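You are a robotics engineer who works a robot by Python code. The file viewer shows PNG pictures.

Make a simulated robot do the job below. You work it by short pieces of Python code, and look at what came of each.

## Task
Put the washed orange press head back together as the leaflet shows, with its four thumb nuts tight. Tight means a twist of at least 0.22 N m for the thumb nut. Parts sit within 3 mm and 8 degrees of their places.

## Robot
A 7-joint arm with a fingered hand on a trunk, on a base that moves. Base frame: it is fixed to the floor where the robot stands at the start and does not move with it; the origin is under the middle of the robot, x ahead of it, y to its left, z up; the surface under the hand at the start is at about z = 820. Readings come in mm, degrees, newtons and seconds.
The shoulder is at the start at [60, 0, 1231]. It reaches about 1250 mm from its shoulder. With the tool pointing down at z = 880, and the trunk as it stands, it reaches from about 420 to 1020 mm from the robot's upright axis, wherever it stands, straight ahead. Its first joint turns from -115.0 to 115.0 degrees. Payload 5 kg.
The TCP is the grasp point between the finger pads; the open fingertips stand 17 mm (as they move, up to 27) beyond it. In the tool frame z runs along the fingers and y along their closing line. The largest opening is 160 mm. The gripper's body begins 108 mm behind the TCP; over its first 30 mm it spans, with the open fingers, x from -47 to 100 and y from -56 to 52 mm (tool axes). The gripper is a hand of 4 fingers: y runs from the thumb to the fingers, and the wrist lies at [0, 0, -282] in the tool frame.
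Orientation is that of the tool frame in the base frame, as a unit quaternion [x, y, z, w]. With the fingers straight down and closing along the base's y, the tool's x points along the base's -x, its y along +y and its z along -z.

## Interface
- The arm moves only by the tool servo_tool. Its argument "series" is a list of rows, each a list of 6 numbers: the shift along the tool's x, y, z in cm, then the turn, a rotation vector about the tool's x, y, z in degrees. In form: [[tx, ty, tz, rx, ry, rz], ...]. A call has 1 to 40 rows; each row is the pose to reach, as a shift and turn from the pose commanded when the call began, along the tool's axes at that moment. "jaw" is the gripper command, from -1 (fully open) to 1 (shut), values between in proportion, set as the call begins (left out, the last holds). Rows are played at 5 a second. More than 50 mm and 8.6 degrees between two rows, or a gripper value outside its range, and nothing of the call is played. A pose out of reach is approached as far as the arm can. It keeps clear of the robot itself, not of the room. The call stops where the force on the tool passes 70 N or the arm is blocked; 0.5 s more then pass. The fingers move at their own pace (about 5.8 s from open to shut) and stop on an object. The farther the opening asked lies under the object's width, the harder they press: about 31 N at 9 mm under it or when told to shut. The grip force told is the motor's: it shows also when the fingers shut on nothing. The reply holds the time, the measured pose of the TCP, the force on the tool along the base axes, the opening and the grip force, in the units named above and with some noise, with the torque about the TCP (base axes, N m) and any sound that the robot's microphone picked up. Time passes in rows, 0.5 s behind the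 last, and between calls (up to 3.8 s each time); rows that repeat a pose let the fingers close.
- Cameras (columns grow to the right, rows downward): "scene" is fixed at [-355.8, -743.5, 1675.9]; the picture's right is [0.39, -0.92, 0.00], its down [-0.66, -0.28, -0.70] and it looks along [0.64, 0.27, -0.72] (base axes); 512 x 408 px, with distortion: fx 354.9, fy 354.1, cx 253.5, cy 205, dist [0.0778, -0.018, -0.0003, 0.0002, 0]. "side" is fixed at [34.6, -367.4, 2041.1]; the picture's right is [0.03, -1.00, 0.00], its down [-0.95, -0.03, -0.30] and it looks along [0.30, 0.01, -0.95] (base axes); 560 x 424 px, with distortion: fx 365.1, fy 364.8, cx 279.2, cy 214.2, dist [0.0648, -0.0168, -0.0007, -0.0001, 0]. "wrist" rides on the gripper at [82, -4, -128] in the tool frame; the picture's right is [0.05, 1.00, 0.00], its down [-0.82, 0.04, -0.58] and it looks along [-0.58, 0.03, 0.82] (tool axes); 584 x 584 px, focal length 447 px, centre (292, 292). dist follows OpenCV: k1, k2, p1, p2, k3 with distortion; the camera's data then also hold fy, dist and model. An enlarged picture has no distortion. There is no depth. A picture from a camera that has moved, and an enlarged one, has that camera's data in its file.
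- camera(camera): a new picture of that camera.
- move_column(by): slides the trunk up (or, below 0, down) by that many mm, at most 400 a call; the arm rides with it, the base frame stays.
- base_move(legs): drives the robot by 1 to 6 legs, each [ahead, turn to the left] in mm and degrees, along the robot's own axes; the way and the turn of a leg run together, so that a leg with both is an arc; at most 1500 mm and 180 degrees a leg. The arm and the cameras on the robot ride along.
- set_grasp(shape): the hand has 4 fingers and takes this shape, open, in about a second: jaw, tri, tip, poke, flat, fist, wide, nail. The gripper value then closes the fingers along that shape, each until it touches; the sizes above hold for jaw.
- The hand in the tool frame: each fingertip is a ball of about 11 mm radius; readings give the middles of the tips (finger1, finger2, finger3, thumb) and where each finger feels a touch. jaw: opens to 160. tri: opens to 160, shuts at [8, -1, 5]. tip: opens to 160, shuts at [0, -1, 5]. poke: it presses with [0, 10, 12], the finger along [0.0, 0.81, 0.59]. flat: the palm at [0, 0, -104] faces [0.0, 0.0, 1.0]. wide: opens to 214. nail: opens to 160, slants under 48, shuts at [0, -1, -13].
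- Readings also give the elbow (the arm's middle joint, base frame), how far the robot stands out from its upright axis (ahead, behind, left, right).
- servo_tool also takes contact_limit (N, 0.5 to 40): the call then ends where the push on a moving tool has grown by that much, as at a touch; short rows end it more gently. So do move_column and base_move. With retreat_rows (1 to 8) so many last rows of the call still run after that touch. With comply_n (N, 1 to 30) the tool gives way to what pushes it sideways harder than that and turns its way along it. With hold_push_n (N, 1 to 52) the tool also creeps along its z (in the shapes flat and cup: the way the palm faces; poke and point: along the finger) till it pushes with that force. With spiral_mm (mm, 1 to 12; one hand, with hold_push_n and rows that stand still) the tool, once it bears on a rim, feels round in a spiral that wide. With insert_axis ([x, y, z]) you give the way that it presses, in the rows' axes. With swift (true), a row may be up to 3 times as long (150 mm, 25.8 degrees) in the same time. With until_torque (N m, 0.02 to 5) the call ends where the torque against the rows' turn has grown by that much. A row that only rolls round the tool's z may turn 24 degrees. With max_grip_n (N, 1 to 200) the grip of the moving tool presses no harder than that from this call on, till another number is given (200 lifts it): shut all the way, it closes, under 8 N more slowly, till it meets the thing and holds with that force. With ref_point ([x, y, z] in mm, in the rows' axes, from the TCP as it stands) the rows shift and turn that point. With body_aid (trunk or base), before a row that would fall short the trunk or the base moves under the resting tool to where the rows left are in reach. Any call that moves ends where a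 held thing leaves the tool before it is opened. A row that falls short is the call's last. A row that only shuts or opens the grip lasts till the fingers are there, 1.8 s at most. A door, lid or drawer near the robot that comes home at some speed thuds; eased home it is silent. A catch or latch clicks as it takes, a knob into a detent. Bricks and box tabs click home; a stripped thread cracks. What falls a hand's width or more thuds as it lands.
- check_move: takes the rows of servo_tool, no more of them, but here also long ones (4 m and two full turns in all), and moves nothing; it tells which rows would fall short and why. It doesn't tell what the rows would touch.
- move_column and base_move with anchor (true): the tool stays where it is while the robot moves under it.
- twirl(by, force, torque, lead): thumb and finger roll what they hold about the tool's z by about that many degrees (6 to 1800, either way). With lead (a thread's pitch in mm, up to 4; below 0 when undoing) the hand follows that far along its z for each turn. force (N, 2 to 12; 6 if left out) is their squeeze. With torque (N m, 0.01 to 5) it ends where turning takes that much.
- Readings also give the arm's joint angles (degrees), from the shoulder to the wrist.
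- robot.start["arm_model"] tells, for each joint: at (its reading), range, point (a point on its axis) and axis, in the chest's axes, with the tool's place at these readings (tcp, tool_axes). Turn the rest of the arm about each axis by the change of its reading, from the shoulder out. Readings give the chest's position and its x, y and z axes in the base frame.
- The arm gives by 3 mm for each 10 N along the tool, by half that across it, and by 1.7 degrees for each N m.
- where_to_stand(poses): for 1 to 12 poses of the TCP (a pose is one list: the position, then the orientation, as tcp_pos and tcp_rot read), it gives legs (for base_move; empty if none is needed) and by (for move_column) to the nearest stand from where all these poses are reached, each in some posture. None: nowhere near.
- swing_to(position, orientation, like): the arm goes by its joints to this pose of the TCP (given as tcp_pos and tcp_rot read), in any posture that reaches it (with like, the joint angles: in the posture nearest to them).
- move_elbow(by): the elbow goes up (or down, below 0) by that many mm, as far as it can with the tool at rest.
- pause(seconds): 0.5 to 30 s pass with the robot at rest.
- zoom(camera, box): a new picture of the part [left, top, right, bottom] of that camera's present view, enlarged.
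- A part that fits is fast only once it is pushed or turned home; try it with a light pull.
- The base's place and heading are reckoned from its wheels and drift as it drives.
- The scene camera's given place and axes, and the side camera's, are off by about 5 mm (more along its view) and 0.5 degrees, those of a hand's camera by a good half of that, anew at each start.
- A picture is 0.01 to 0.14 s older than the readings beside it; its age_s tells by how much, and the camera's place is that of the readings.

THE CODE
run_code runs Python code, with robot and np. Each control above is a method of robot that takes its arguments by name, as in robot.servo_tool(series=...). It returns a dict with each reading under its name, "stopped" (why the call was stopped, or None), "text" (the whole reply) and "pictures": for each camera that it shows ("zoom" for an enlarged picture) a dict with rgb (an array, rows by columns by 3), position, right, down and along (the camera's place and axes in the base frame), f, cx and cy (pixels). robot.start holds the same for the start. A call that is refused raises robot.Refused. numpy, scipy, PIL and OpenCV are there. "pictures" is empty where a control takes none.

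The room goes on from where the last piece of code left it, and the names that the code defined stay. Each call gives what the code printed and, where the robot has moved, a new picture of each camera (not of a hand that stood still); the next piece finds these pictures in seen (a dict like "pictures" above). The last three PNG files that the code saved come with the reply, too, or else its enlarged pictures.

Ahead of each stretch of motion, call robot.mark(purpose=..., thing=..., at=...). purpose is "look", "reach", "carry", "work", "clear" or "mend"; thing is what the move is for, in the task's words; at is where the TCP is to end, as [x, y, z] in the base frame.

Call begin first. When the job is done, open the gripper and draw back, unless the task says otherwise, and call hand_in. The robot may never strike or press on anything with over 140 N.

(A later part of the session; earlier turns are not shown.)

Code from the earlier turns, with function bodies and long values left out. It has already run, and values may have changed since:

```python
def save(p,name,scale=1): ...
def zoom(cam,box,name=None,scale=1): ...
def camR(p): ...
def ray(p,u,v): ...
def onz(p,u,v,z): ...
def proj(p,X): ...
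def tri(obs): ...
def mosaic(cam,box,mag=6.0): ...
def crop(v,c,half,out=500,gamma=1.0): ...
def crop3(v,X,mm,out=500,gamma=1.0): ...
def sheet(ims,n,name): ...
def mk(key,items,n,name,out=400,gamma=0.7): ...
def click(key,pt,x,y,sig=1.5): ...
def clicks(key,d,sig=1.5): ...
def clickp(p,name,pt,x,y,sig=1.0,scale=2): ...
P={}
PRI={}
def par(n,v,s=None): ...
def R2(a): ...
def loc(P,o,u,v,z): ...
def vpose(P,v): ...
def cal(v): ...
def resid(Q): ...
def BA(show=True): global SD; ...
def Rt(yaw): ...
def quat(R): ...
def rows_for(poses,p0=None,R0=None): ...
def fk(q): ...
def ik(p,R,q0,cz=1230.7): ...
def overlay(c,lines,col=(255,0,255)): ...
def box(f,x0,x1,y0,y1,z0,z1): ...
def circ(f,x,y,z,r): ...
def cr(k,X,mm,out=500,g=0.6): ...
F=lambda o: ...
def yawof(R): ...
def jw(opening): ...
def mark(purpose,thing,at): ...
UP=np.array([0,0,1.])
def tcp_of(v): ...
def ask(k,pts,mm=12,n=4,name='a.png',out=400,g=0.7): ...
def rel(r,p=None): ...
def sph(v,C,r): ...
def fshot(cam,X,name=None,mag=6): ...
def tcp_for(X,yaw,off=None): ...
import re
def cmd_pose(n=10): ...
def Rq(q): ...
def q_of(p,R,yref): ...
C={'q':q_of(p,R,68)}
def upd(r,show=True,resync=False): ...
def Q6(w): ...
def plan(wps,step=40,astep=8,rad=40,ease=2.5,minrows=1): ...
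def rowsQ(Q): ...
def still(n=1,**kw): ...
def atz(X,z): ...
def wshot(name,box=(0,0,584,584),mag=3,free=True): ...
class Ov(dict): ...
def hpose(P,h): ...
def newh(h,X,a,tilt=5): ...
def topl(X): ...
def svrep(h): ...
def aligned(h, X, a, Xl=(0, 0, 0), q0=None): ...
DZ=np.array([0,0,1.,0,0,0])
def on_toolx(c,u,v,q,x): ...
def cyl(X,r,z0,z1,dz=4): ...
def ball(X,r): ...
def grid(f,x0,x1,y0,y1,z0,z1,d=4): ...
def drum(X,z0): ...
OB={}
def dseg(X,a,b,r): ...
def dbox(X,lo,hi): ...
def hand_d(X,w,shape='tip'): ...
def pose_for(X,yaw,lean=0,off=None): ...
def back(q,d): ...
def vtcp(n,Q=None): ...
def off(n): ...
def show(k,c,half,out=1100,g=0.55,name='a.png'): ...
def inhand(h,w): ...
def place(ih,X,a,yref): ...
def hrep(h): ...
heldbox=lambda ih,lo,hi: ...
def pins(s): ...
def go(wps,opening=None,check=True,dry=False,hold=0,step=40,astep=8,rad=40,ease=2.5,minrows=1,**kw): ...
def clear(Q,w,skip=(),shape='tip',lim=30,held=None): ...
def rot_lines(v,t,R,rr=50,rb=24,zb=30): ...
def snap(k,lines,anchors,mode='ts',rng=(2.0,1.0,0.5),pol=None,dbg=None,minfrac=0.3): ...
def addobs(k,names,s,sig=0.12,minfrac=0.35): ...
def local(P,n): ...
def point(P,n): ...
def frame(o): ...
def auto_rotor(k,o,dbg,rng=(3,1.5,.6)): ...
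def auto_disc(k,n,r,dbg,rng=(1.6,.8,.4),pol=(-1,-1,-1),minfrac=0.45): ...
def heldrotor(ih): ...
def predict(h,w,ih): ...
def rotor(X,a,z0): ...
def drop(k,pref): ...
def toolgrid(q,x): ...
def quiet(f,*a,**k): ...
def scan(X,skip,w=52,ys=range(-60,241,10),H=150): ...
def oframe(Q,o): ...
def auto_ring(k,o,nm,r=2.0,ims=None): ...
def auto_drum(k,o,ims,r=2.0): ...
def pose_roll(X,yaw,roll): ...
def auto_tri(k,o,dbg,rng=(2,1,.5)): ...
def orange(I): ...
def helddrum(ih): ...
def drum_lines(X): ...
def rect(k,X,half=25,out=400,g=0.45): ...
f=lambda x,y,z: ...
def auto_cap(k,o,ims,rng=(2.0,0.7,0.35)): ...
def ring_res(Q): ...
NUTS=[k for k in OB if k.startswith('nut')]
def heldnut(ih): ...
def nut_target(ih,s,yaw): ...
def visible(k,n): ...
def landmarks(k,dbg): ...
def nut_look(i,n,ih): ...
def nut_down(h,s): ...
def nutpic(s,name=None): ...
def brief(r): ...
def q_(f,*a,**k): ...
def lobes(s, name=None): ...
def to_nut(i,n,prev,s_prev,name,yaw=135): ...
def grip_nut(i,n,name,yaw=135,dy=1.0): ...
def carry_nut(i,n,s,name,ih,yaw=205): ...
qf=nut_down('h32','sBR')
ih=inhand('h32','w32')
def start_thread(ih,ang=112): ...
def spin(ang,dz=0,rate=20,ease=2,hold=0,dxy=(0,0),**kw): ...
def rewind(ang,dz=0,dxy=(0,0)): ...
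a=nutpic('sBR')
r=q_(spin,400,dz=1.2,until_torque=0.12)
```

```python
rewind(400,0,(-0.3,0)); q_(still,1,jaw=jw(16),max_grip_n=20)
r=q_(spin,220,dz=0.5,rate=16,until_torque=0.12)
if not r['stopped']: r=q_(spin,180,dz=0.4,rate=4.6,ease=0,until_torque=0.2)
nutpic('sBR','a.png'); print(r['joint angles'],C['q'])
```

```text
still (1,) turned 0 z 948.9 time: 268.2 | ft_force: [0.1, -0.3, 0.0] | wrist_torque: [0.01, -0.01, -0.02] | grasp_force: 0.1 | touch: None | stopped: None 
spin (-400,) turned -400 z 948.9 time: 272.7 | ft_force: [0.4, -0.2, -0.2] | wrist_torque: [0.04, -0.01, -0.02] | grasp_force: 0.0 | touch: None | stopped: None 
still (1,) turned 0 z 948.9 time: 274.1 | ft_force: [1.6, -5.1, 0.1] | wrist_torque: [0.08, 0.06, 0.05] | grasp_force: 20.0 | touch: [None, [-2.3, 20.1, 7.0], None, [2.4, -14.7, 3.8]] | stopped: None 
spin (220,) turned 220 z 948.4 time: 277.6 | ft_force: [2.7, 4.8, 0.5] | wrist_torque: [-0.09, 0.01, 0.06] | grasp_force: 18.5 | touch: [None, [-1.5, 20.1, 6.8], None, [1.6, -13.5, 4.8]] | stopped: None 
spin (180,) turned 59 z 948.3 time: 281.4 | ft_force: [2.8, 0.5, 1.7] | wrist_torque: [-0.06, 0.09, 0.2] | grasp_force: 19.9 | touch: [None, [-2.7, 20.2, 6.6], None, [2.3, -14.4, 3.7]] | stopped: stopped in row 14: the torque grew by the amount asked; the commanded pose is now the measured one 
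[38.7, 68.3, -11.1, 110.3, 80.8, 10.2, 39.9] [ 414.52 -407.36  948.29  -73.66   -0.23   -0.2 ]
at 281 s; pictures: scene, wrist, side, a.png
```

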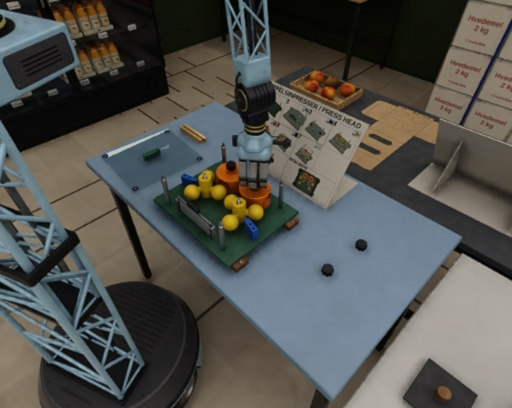

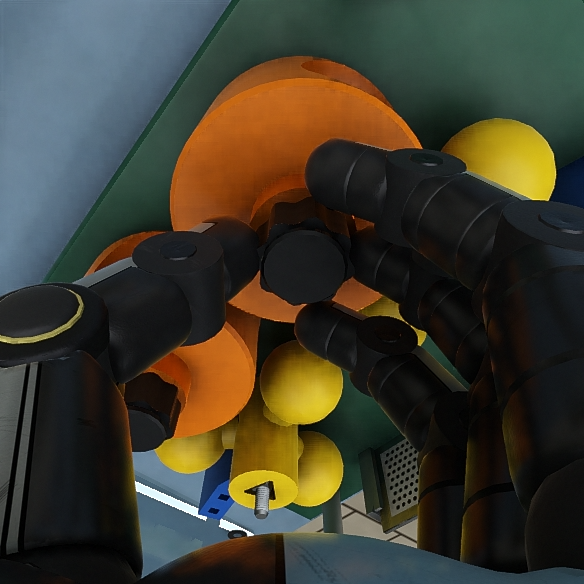

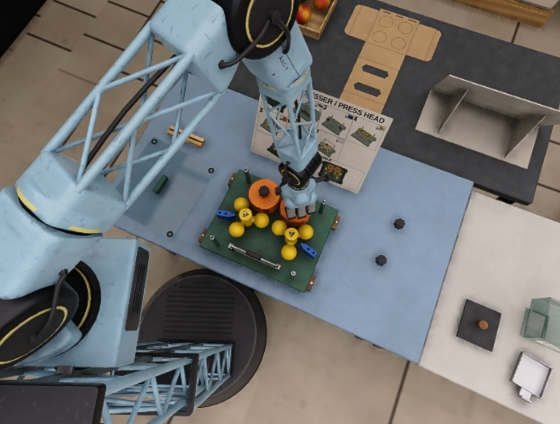

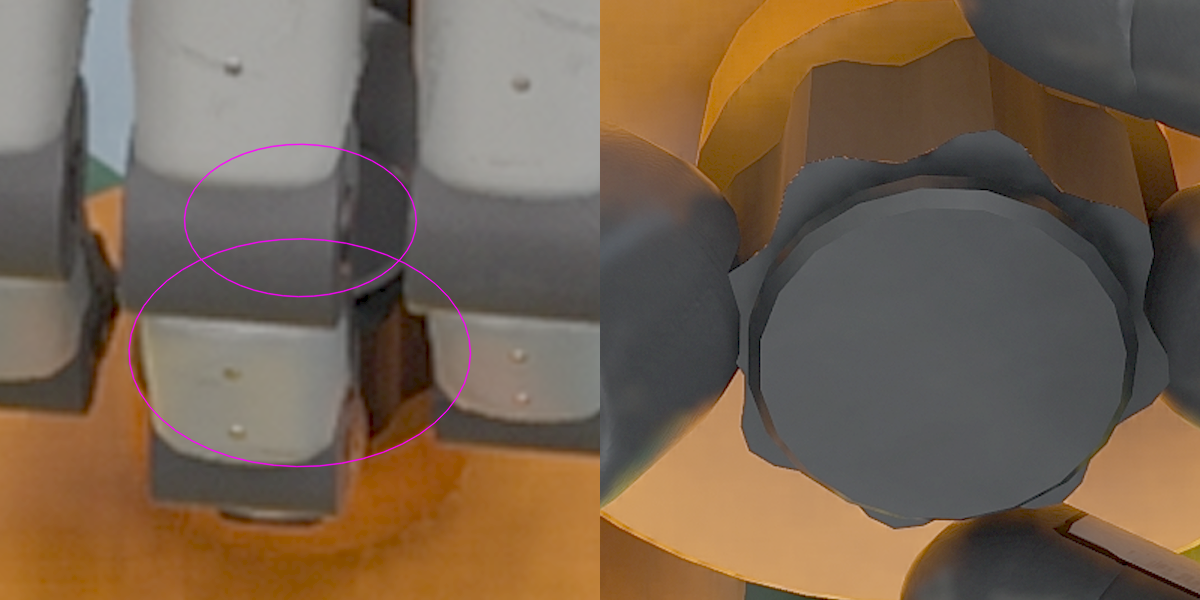

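```python
print(C['q'])
mark('work','thumb nut',C['q'][:3])
r=q_(spin,7,rate=1.5,ease=0)
print(C['q'])
```

```text
[ 414.52 -407.36  948.29  -73.66   -0.23   -0.2 ]
spin (7,) turned 7 z 948.3 time: 282.6 | ft_force: [3.6, -3.5, -0.8] | wrist_torque: [-0.06, 0.14, 0.45] | grasp_force: 20.1 | touch: [None, [-1.3, 21.2, 7.5], None, [2.8, -13.7, 4.5]] | stopped: None 
[ 414.52 -407.36  948.29  -80.66   -0.23   -0.2 ]
at 283 s; pictures: scene, wrist, side
```

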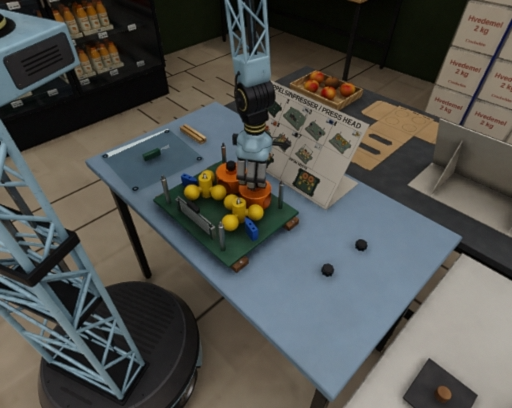

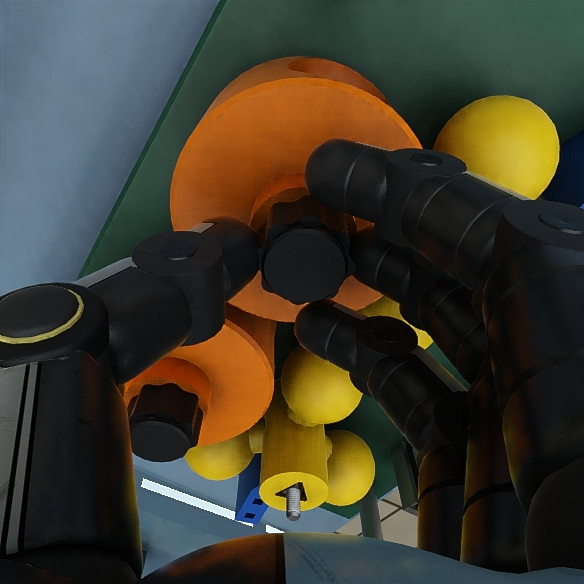

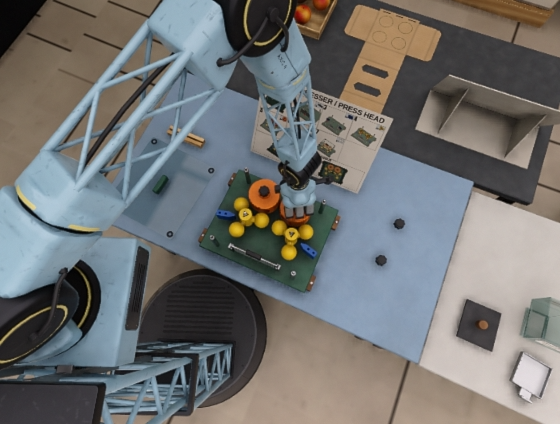

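```python
import inspect
NUTS.remove('nutsBR'); OB.pop('n2')
for s in ['sBL','sBR','sFL','sFR']: print(s,point(P,s+'.top'))
for n in ['n3','n4']: print(n,loc(P,n,0,0,0),P[n+'.a'])
print(robot.start['arm_model'])
```

```text
sBL [ 454.15 -304.53  944.79]
sBR [ 412.35 -408.49  944.79]
sFL [ 377.8  -247.86  944.79]
sFR [ 318.03 -396.35  944.79]
n3 [ 392.5  -768.1   818.14] -5.49996414239095
n4 [ 263.51 -699.75  818.14] 12.000016217140297
{'at': [18.36, 21.31, 31.08, 112.0, -14.08, 50.39, -69.96], 'range': [[-112.0, 112.0], [-18.0, 155.0], [-147.0, 147.0], [2.0, 147.0], [-164.0, 164.0], [-115.0, 115.0], [-172.0, 172.0]], 'point': [[59.9, -0.1, -99.9], [59.9, -0.1, 0.1], [111.5, -17.2, 139.6], [271.8, -47.0, 451.7], [407.2, -8.7, 390.0], [634.0, 74.0, 190.3], [634.0, 74.0, 120.3]], 'axis': [[0.0001, 0.0001, -1.0], [0.3151, 0.9491, 0.0001], [0.3448, -0.1145, 0.9317], [-0.1866, 0.9643, 0.1876], [0.7238, 0.2641, -0.6375], [-0.3426, 0.9395, 0.0002], [0.0, 0.0002, -1.0]], 'slides': [False, False, False, False, False, False, False], 'tcp': [634.0, 74.1, -91.5], 'tool_axes': [[-1.0, 0.0, 0.0], [0.0, 1.0, 0.0002], [0.0, 0.0002, -1.0]]}
at 283 s; pictures: none, as the robot has not moved
```

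```python
def rows_yaw(Q):
    q0=C['q']; R0=Rq(q0); return [[float(x) for x in (R0.T@(q[:3]-q0[:3]))/10]+[0,0,float(q0[3]-q[3])] for q in Q]
for n,s in [('n4','sFR'),('n3','sFL')]:
  for y1,y2 in [(205,-195),(230,-170)]:
    X=point(P,s+'.top')+UP*8; N_=loc(P,n,0,0,20); q0=C['q']
    Q=[np.r_[q0[:3]+UP*70,q0[3]],np.r_[(q0[:3]+UP*70+N_+UP*170)/2,-5],np.r_[N_+UP*170,70],np.r_[N_,70],np.r_[N_+UP*170,70],np.r_[X+UP*50,y1],np.r_[X,y1]]+[np.r_[X,y] for y in np.linspace(y1,y2,21)[1:]]
    c=robot.check_move(series=rows_yaw(Q)); print(n,s,y1,y2,c['text'][:600])
```

```text
n4 sFR 205 -195 every row is in reach
fingertips at the last pose, as now bent (base frame): [[292.0, -377.0, 950.0], [325.0, -369.0, 946.0], [350.0, -392.0, 950.0], [312.0, -419.0, 949.0]]
n4 sFR 230 -170 every row is in reach
fingertips at the last pose, as now bent (base frame): [[286.0, -390.0, 950.0], [313.0, -369.0, 946.0], [345.0, -379.0, 950.0], [322.0, -420.0, 949.0]]
n3 sFL 205 -195 every row is in reach
fingertips at the last pose, as now bent (base frame): [[352.0, -228.0, 950.0], [385.0, -221.0, 946.0], [410.0, -244.0, 950.0], [372.0, -271.0, 949.0]]
n3 sFL 230 -170 every row is in reach
fingertips at the last pose, as now bent (base frame): [[346.0, -241.0, 950.0], [373.0, -220.0, 946.0], [405.0, -231.0, 950.0], [382.0, -271.0, 949.0]]
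at 283 s; pictures: scene, wrist, side
```

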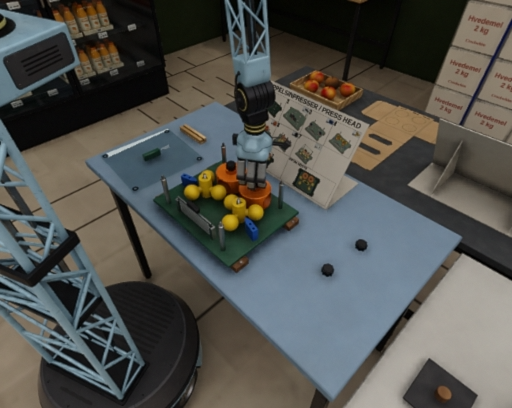

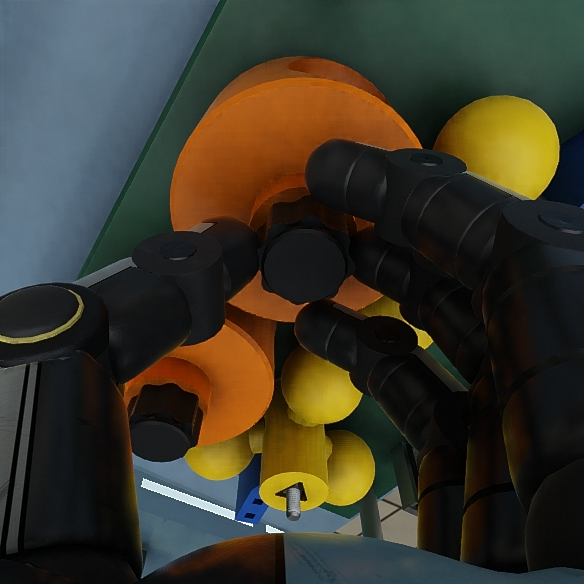

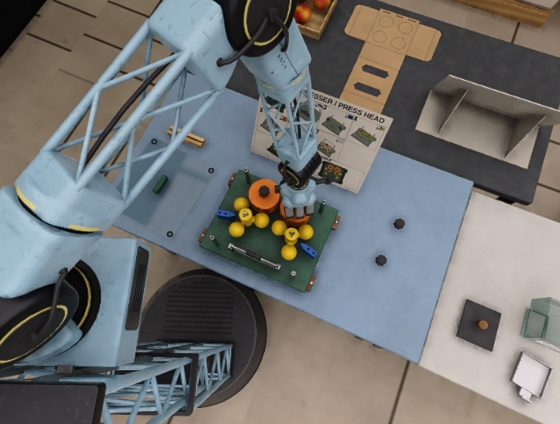

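```python
print([P[n+'.a'] for n in ['n1','n2','n3','n4']])
to_nut(34,'n4','thumb nut','sBR','third thumb nut',yaw=70)
```

```text
[np.float64(-5.499988099823026), np.float64(21.99999720297769), np.float64(-5.49996414239095), np.float64(12.000016217140297)]
25 every row is in reach
clearance: [(('oR', 'finger'), (16.6, 0.0)), (('n4', 'finger'), (18.3, 24.0)), (('n4', 'thumb'), (18.3, 24.0)), (('oR', 'thumb'), (19.7, 0.0)), (('oR', 'side'), (23.3, 0.0)), (('n4', 'side'), (25.7, 24.0))]
still (1,) turned 0 z 948.3 time: 284.5 | ft_force: [0.4, -1.0, -0.3] | wrist_torque: [0.02, -0.03, -0.02] | grasp_force: 0.0 | touch: None | stopped: None 
rows 26
time: 290.2 | tcp_pos: [265.6, -697.9, 869.5] | ft_force: [0.2, -0.1, -0.5] | wrist_torque: [0.01, 0.0, 0.02] | gripper_width: 48.4 | grasp_force: 0.0 | fingertips: [[30.5, 34.8, 6.1], [-0.1, 33.9, 5.6], [-30.2, 35.1, 6.3], [-0.2, -36.7, 4.1]] | joint angles: [71.5, 83.2, -3.3, 72.9, 8.3, 24.0, -59.4] | chest position: [-0.2, -1.1, 1537.5] 
   cmd [ 264.75 -698.9   868.64   70.     -0.1    -0.1 ] read-cmd [ 0.85  1.    0.86 -0.04  0.01  0.03] cam-cmd [ 0.51 -0.69  0.59 -0.16 -0.    0.07]
w34 cam-cmd [ 0.51 -0.69  0.59 -0.16 -0.    0.07]
  w34 n4 cap inliers 54 shift [0.7 0.2]
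rms 0.522043137143722
[-0.07 -0.53  0.15 -0.17 -0.01  0.09]
at 290 s; pictures: scene, wrist, side, a.png
```

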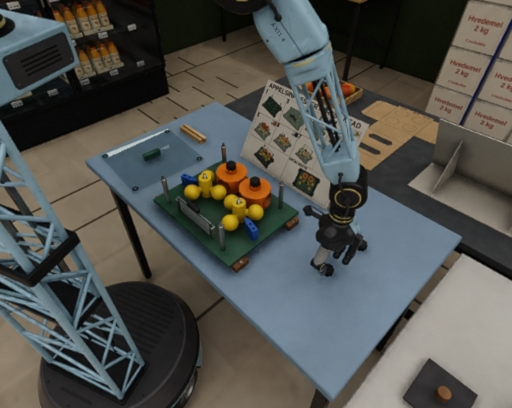

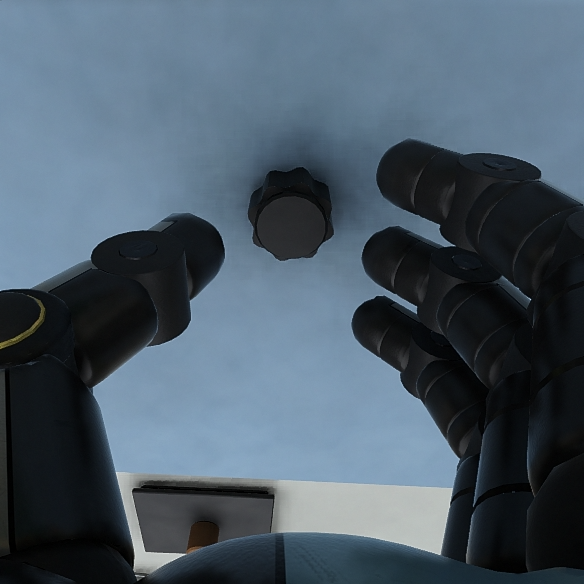

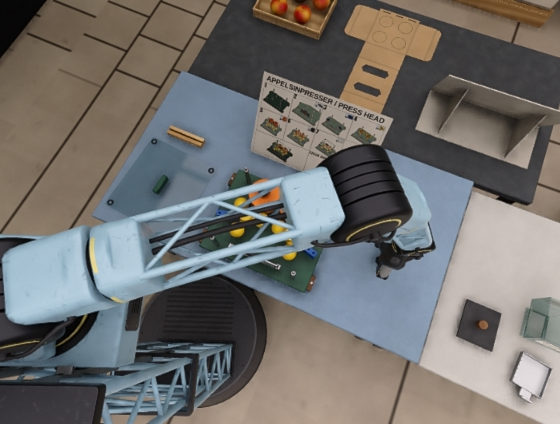

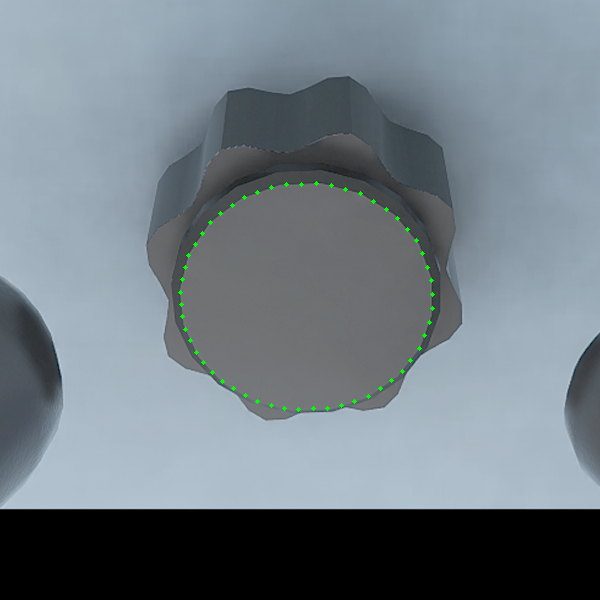

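```python
ih=grip_nut(35,'n4','third thumb nut',yaw=70)
```

```text
rows 8
time: 292.4 | tcp_pos: [260.5, -698.2, 838.4] | ft_force: [0.3, 0.1, 2.0] | wrist_torque: [0.02, 0.02, 0.0] | gripper_width: 43.3 | grasp_force: 0.0 | fingertips: [[29.9, 32.3, 7.1], [0.4, 32.0, 6.1], [-30.4, 31.4, 6.9], [0.2, -33.8, 4.2]] | touch: [-, -, -, [1.5, -38.6, 19.4]] | joint angles: [71.9, 86.5, -3.2, 69.7, 8.1, 23.8, -59.3] | chest position: [-0.2, -0.9, 1537.4] | stopped in row 8: the force on the tool changed by as much as was asked; the commanded pose now lies on the row's line, as far along as the tool got 
   cmd [ 262.32 -698.78  839.12   70.25    0.25   -0.1 ] read-cmd [-1.82  0.58 -0.72 -0.3  -0.34  0.03] cam-cmd [-0.3  -0.67 -0.18 -0.38 -0.42  0.11]
   on line [ 262.71 -698.89  839.12   70.17    0.01   -0.09]
time: 293.5 | tcp_pos: [260.3, -698.3, 838.5] | ft_force: [-0.1, 0.7, 1.7] | mean force: [-0.03, 0.05, 1.42] | wrist_torque: [-0.03, -0.06, 0.0] | gripper_width: 29.2 | grasp_force: 9.3 | fingertips: [[29.7, 22.3, 5.2], [-0.1, 26.5, 7.2], [-30.3, 21.9, 4.5], [0.0, -25.2, 2.7]] | touch: [-, [-1.1, 19.5, 8.7], -, [2.1, -15.6, 3.9]] | joint angles: [72.0, 86.5, -3.1, 69.9, 8.1, 23.6, -59.4] | chest position: [-0.2, -1.1, 1537.5] 
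   cmd [ 262.71 -698.89  839.12   70.17    0.01   -0.09] read-cmd [-2.41  0.59 -0.62 -0.22 -0.2  -0.05] cam-cmd [-0.88 -0.69 -0.04 -0.29 -0.23  0.01]
w35 cam-cmd [-0.88 -0.69 -0.04 -0.29 -0.23  0.01]
  w35 h35:n4 cap inliers 52 shift [0.76 0.41]
rms 0.5220624275410891
  w35 h35:n4 cap inliers 54 shift [0.   0.01]
rms 0.5220708932459286
h35 at [ 263.62 -699.71  819.28] plate [381.8   55.76   1.1 ] a 12.00±1.00 tilt [0.28 2.15] ± [0.31 0.3 ]
[ 0.55  1.67 19.8 ] top in tool [ 0.65  2.46 -0.19]
at 294 s; pictures: scene, wrist, side, a.png
```

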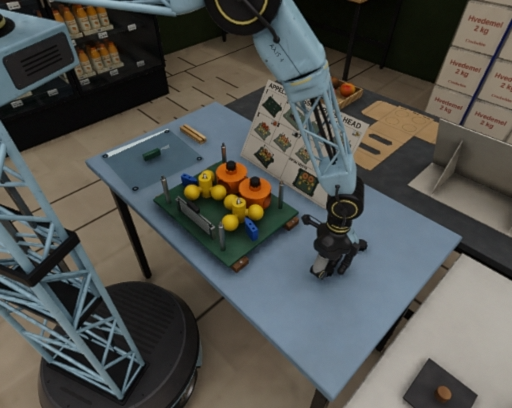

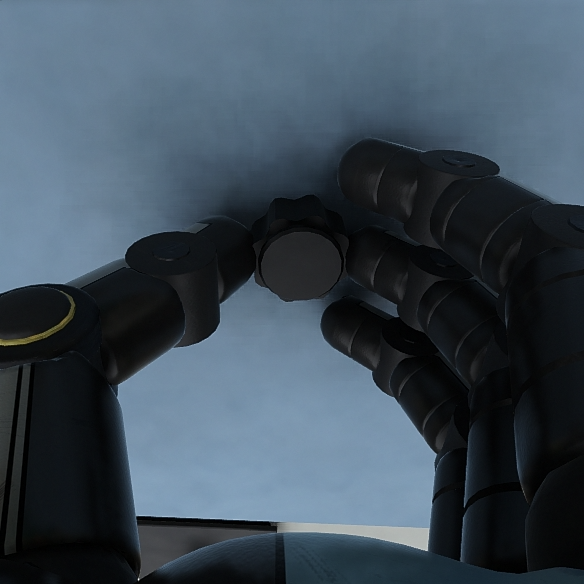

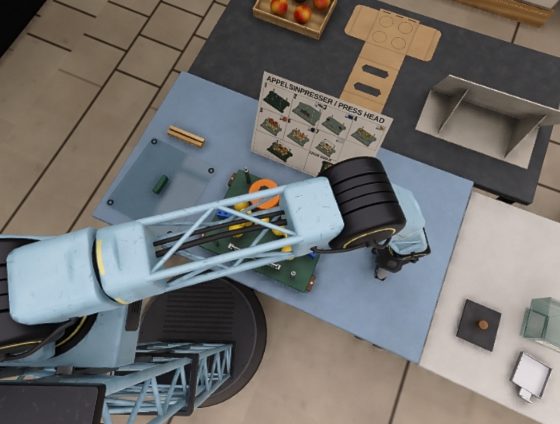

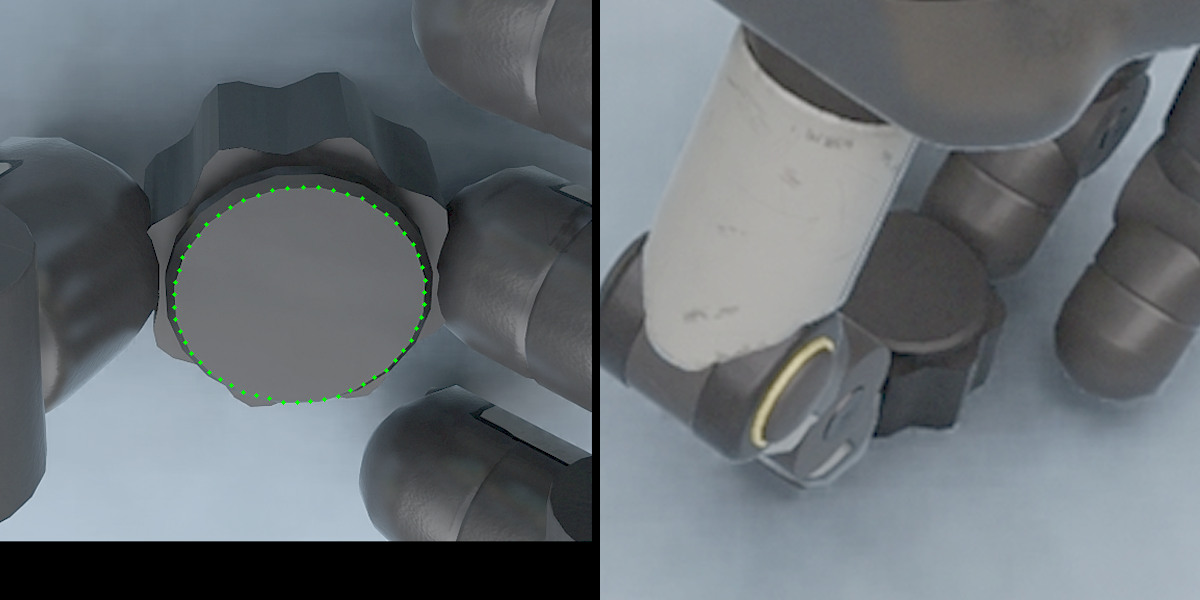

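```python
qf=carry_nut(36,'n4','sFR','third thumb nut',ih,yaw=205)
```

```text
24 every row is in reach
clearance: [(('sFR', 'held'), (8.9, 23.0)), (('sFR', 'finger'), (20.2, 23.0)), (('sFR', 'thumb'), (21.3, 23.0))]
rows 25
time: 299.0 | tcp_pos: [319.7, -398.2, 971.4] | ft_force: [0.0, 0.6, -0.2] | wrist_torque: [0.03, -0.01, 0.0] | gripper_width: 25.2 | grasp_force: 9.1 | fingertips: [[30.0, 18.4, 5.0], [-0.1, 26.5, 7.2], [-29.4, 19.2, 5.0], [0.4, -23.9, 3.9]] | touch: [-, [-1.2, 19.4, 7.0], -, [0.6, -13.4, 2.9]] | joint angles: [55.8, 64.2, -1.2, 119.0, -50.7, -1.6, -120.5] | chest position: [-0.3, -1.1, 1537.5] 
   cmd [ 319.69 -397.51  973.23  205.02    1.83    1.12] read-cmd [ 0.01 -0.69 -1.83 -0.2   0.03 -0.01] cam-cmd [-1.02 -2.16 -1.59 -0.28 -0.05 -0.08]
w36 cam-cmd [-1.02 -2.16 -1.59 -0.28 -0.05 -0.08]
  w36 h36:n4 cap inliers 46 shift [ 0.52 -0.34]
rms 0.522086586918521
h36 at [ 316.82 -397.66  951.32] plate [ 81.73  -7.66 133.14] a 146.86±1.00 tilt [-1.08  0.04] ± [0.32 0.31]
off [-1.02 -2.16 -1.59 -0.28 -0.05 -0.08] in hand [ 0.77  1.87 20.4 ]
stud [ 80.06  -6.99 126.63]
at 299 s; pictures: scene, wrist, side, a.png
```

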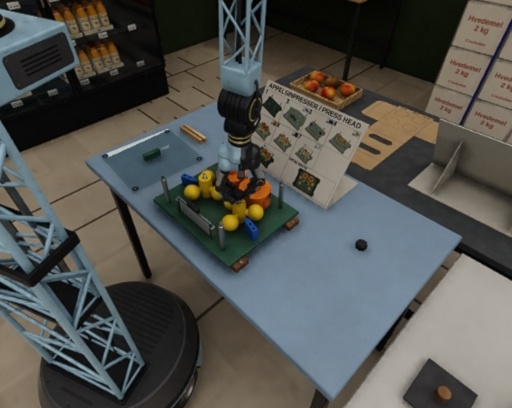

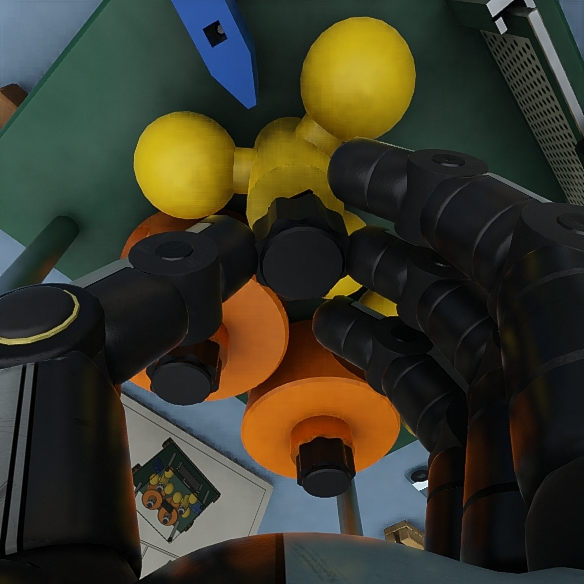

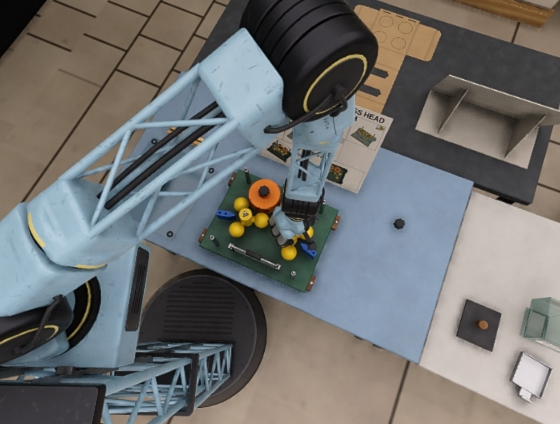

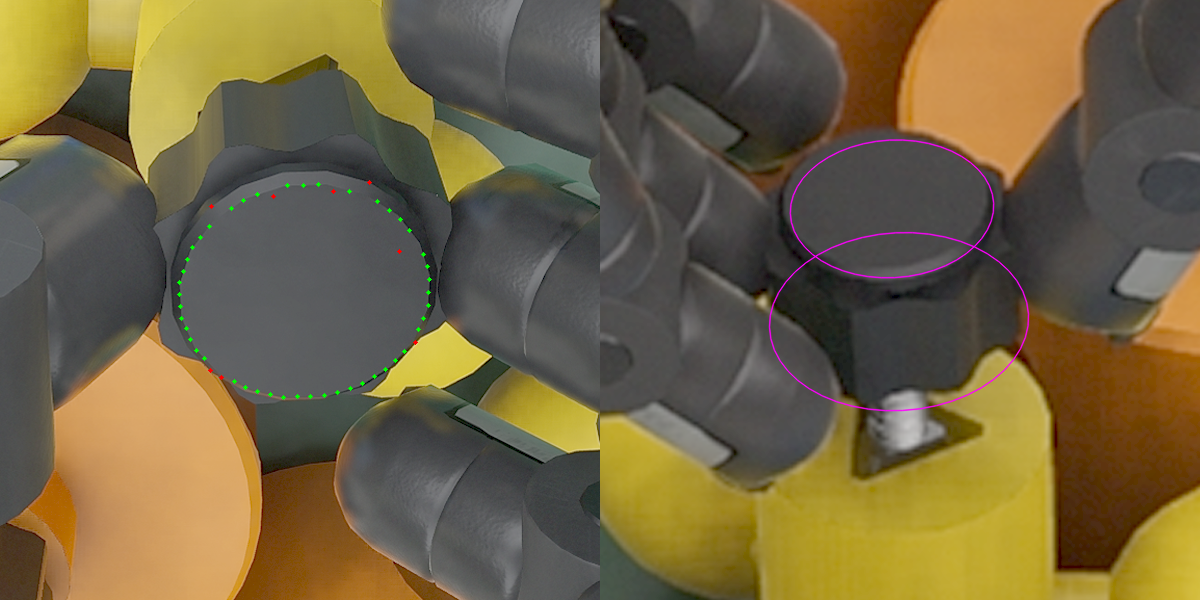

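```python
def chk(w,ss=('sBL','sBR','sFR','sFL')):
    ims=[]
    for s in ss:
        X=atz(point(P,s+'.top'),P['zt']+111.6); f=lambda x,y,z,X=X:X+[x,y,z]
        try: ims.append(overlay(cr(w,X+UP*10,32,600,0.5),circ(f,0,0,0,22.5)+circ(f,0,0,P['hn'],P['nR'])))
        except Exception as e: print(s,e)
    return ims
sheet(chk('w36',('sBL','sBR','sFR'))+chk('sc36',('sFR',)),2,'a.png'); print(P['hn'],P['nR'])
```

```text
20.367904201578035 13.425230887304574
at 299 s; pictures: a.png
```

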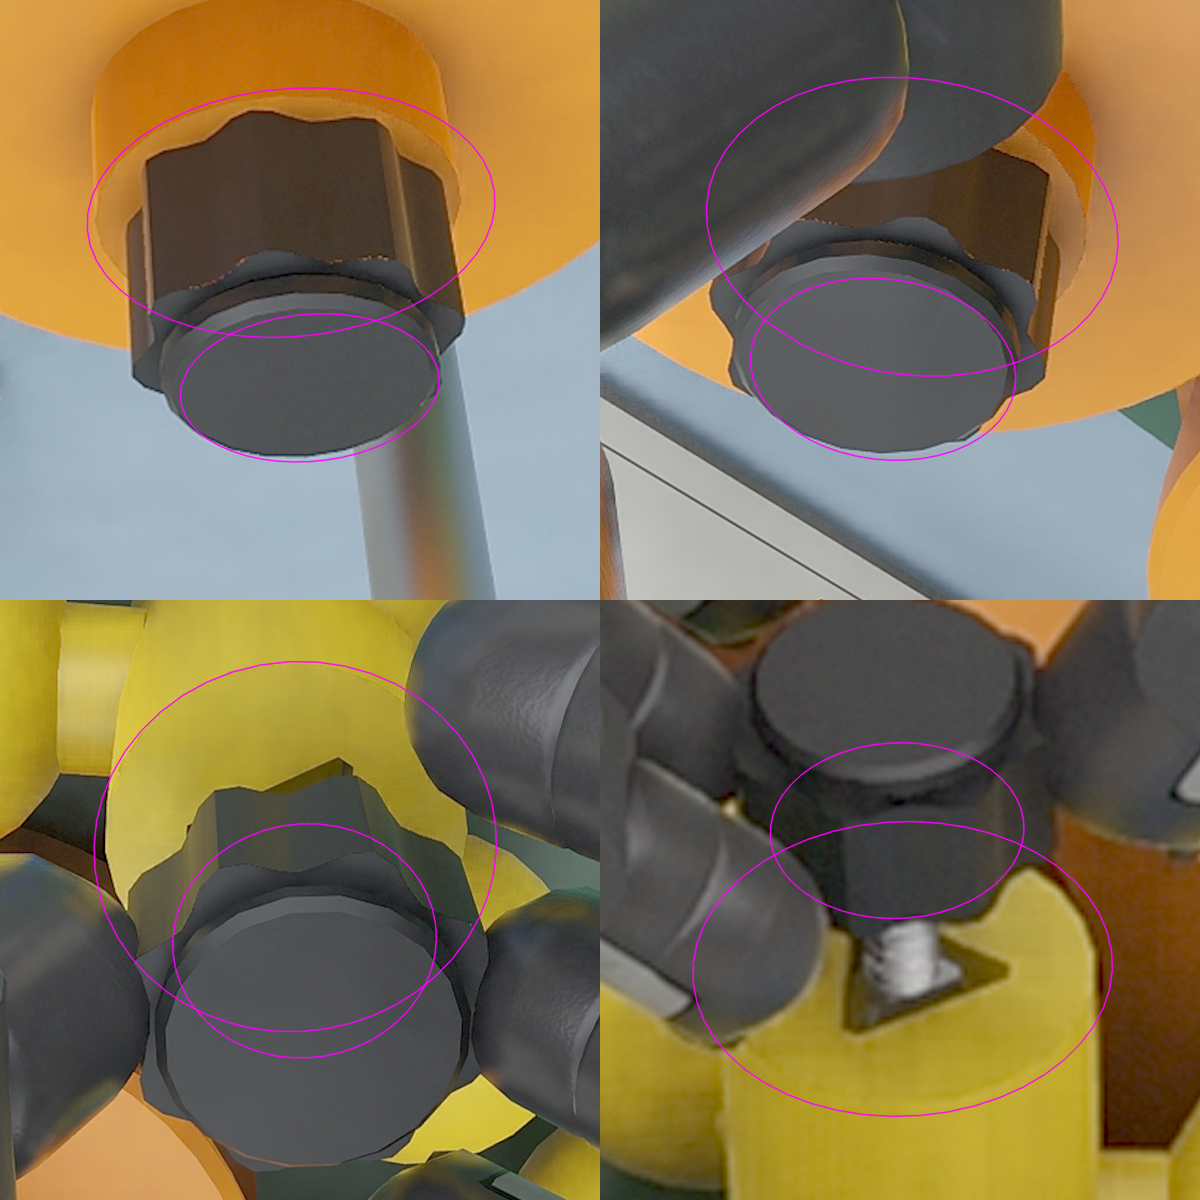

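```python
def seated(s):
    h='hT'+s; X=atz(point(P,s+'.top'),P['zt']+111.6); newh(h,X,0,tilt=0.1)
    for k,v,sg in zip('xyz',X,(.2,.2,.4)): PRI[f'{h}.{k}']=(v,sg)
    PRI[h+'.a']=(0,1)
seated('sBL');seated('sBR'); ims=[]
auto_cap('w36','hTsBL:n1',ims); auto_cap('w36','hTsBR:n2',ims); BA(False)
for h in ['h36','hTsBL','hTsBR']: hrep(h)
print(off('w36'),topl(point(P,'sFR.top')))
sheet(ims+chk('w36',('sFR',)),3,'a.png')
```

```text
w36 hTsBL:n1 cap inliers 48 shift [-0.86 -0.54]
  w36 hTsBR:n2 cap inliers 49 shift [-1.   -0.82]
rms 0.5223027724422691
h36 at [ 317.51 -396.5   950.95] plate [ 80.35  -7.49 133.24] a 146.86±1.00 tilt [-0.99 -0.08] ± [0.31 0.31]
hTsBL at [ 454.22 -304.52  929.9 ] plate [-56.01  85.   112.2 ] a 0.00±1.00 tilt [-0.03  0.08] ± [0.08 0.09]
hTsBR at [ 412.3  -408.55  929.69] plate [ 56.15  84.95 111.99] a 0.00±1.00 tilt [-0.02  0.  ] ± [0.09 0.08]
[-0.4  -1.13 -1.46 -0.22  0.03 -0.19] [ 80.06  -6.99 126.62]
at 299 s; pictures: a.png
```

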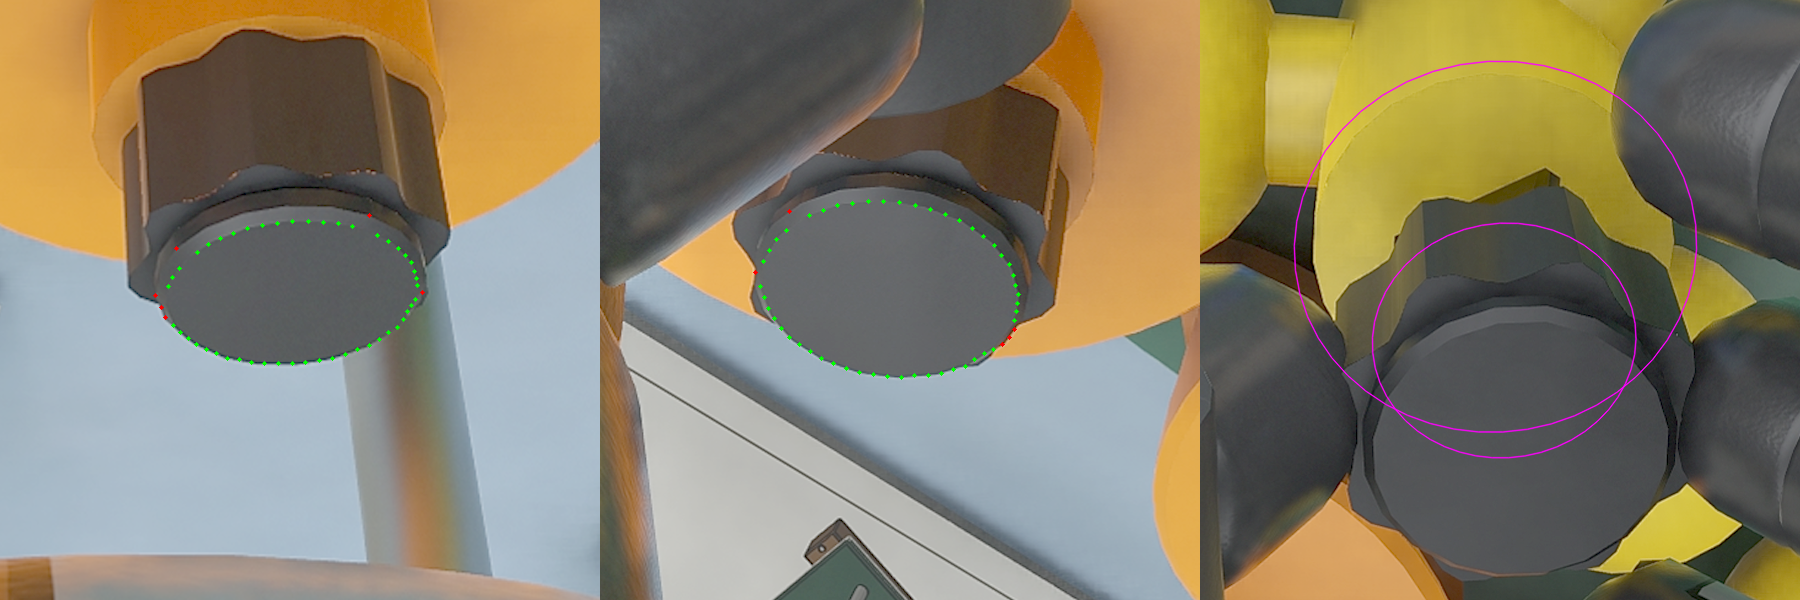

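```python
mark('carry','third thumb nut',C['q'][:3]-UP*16); nut_down('h36','sFR')
ih=inhand('h36','w36'); nut_look(37,'n4',ih)
```

```text
correction [ 0.58 -0.   -6.62]
rows 8
time: 301.2 | tcp_pos: [320.2, -397.8, 956.4] | ft_force: [-3.7, -1.2, 0.2] | wrist_torque: [0.01, 0.02, 0.02] | gripper_width: 23.7 | grasp_force: 9.5 | fingertips: [[30.0, 18.4, 5.0], [-0.1, 26.5, 7.2], [-29.4, 19.2, 5.0], [-0.5, -24.7, 3.8]] | touch: [-, [-1.0, 17.4, 7.0], -, [1.5, -13.7, 4.9]] | joint angles: [54.9, 66.1, -2.1, 117.8, -50.6, -2.7, -120.1] | chest position: [-0.3, -1.1, 1537.4] | stopped in row 8: the force on the tool changed by as much as was asked; the commanded pose now lies on the row's line, as far along as the tool got 
   cmd [ 320.13 -397.34  956.57  204.94    1.88    1.17] read-cmd [ 0.07 -0.46 -0.17 -0.12 -0.04  0.06] cam-cmd [ 0.16 -1.57 -0.56 -0.09 -0.   -0.03]
   on line [ 320.27 -397.51  956.56  205.02    1.83    1.12]
sunk 10.044698135662884
w37 cam-cmd [ 0.02 -1.39 -0.56 -0.17  0.05  0.01]
  w37 h37:n4 cap inliers 52 shift [-0.16 -0.48]
rms 0.5223263921660081
h37 at [ 318.27 -396.99  934.59] plate [ 80.52  -6.61 116.89] a 146.92±1.00 tilt [-0.03  0.14] ± [0.31 0.31]
off [ 0.02 -1.39 -0.56 -0.17  0.05  0.01] in hand [ 0.93  1.78 21.5 ]
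at 301 s; pictures: scene, wrist, side, a.png
```

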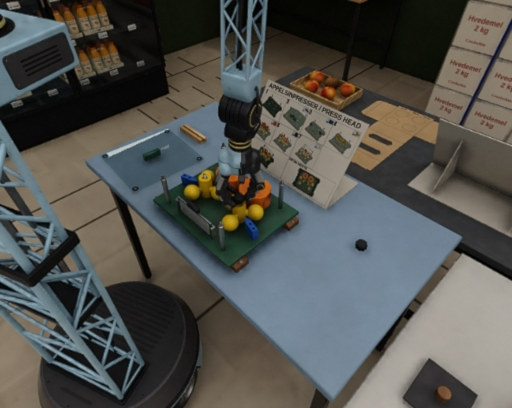

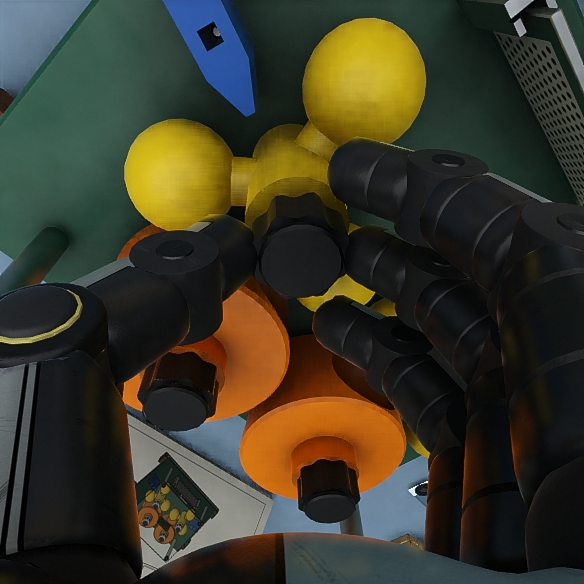

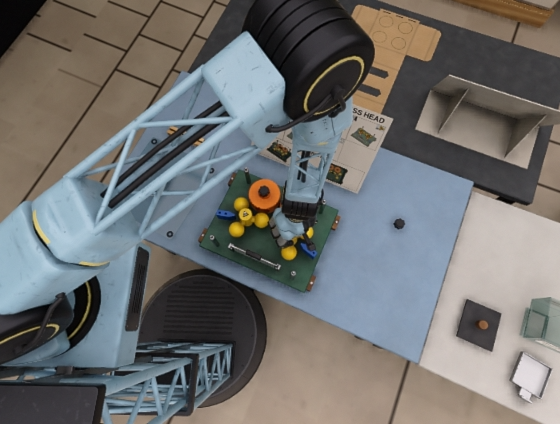

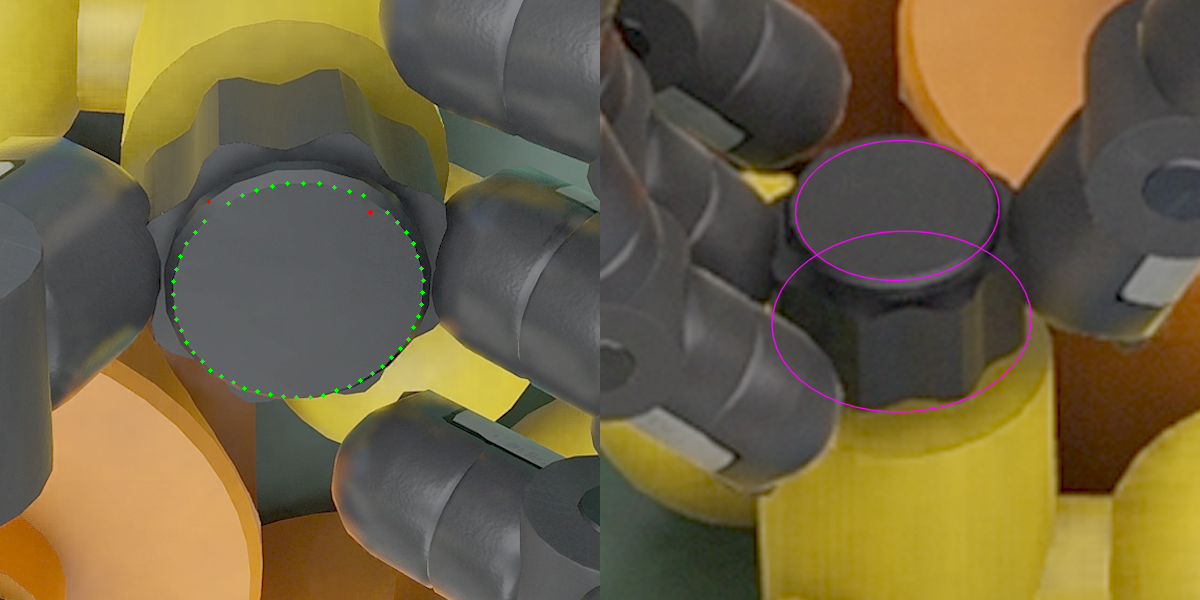

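```python
mark('work','third thumb nut',C['q'][:3]-UP*5); r=q_(start_thread,inhand('h37','w37'))
assert not r['stopped']
r=q_(spin,288,dz=1.0,until_torque=0.12)
print(C['q'],r['joint angles']); _=nutpic('sFR','a.png')
```

```text
start_thread ((array([ 0.93,  1.78, 21.5 ]), array([[ 0.53,  0.85,  0.  ],
       [ 0.85, -0.53,  0.04],
       [ 0.03, -0.02, -1.  ]])),) turned 112 z 955.5 time: 304.4 | ft_force: [-3.0, -1.8, 1.0] | wrist_torque: [0.0, 0.03, 0.05] | grasp_force: 8.8 | touch: [None, [-0.9, 16.8, 7.6], None, [1.0, -15.6, 5.1]] | stopped: None 
spin (288,) turned 288 z 954.5 time: 307.9 | ft_force: [2.0, -2.6, -1.6] | wrist_torque: [0.01, -0.03, 0.05] | grasp_force: 8.8 | touch: [None, [-1.0, 17.0, 7.5], None, [1.5, -15.3, 4.9]] | stopped: None 
[ 318.29 -395.6   954.48 -194.98   -0.12   -0.12] [98.6, 82.4, 42.1, 119.3, 69.7, -44.8, 131.1]
at 308 s; pictures: scene, wrist, side, a.png
```

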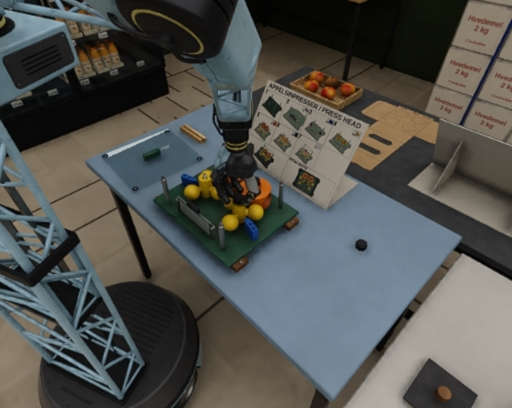

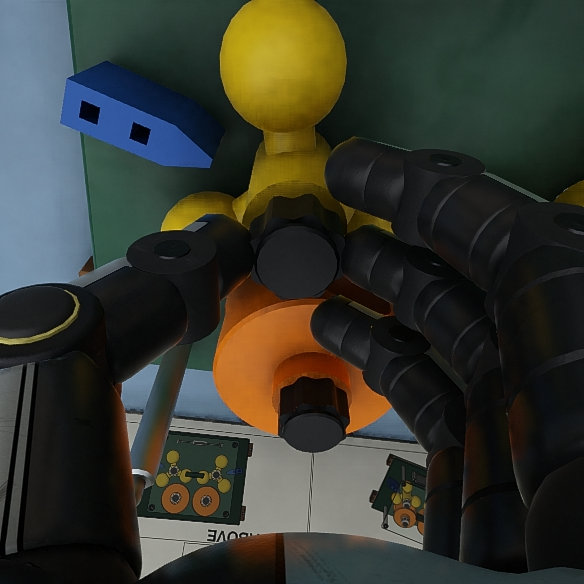

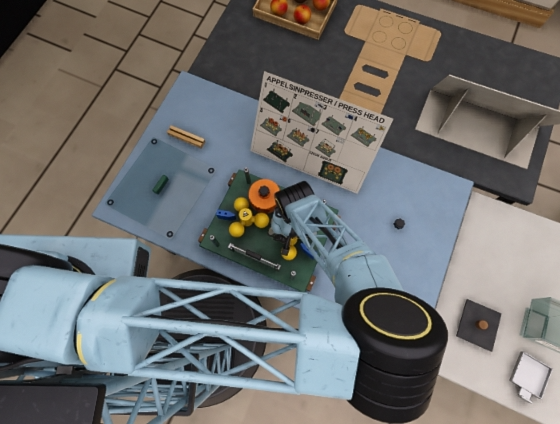

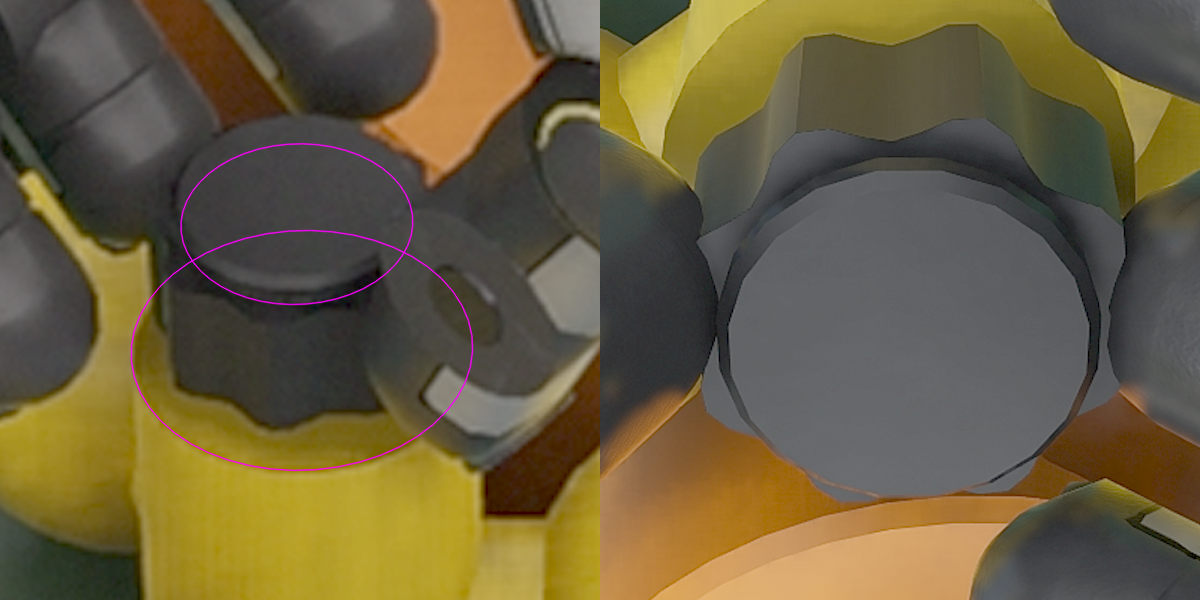

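```python
print(r.get("joints allow a turn about the tool's z of"))
def can(angs):
    rows=[];a0=0
    for a in angs:
        n=int(np.ceil(abs(a-a0)/23)); rows+=[[0,0,0,0,0,float(x)] for x in np.linspace(a0,a,n+1)[1:]]; a0=a
    t=robot.check_move(series=rows)['text']; return 'every row is in reach' in t, t.split('\n')[0]
ok,t=can([-400,-85]); print(t)
if ok:
    rewind(400,2); q_(still,1,jaw=jw(20),max_grip_n=12)
    ok,t=can([400]); print(t)
    if ok:
        r=q_(spin,400,dz=1.2,until_torque=0.12); print(r['joint angles']); _=nutpic('sFR','a.png')
```

```text
[40.0, -360.0]
every row is in reach
still (1,) turned 0 z 954.5 time: 309.4 | ft_force: [-0.1, 0.2, 0.4] | wrist_torque: [-0.02, -0.02, 0.0] | grasp_force: 0.1 | touch: None | stopped: None 
spin (-400,) turned -400 z 952.5 time: 313.8 | ft_force: [0.2, 0.1, 0.6] | wrist_torque: [0.0, -0.03, 0.0] | grasp_force: 0.2 | touch: None | stopped: None 
still (1,) turned 0 z 952.5 time: 315.1 | ft_force: [0.1, -2.9, 0.0] | wrist_torque: [0.01, -0.03, 0.06] | grasp_force: 11.8 | touch: [None, [-1.2, 18.6, 7.3], None, [2.0, -16.9, 3.8]] | stopped: None 
every row is in reach
spin (400,) turned 400 z 951.3 time: 319.7 | ft_force: [1.2, -4.0, 0.5] | wrist_torque: [0.01, 0.0, 0.03] | grasp_force: 11.9 | touch: [None, [-2.0, 17.9, 7.4], None, [2.2, -15.9, 3.6]] | stopped: None 
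[97.9, 82.3, 41.6, 119.0, 69.9, -44.6, 131.7]
at 320 s; pictures: scene, wrist, side, a.png
```

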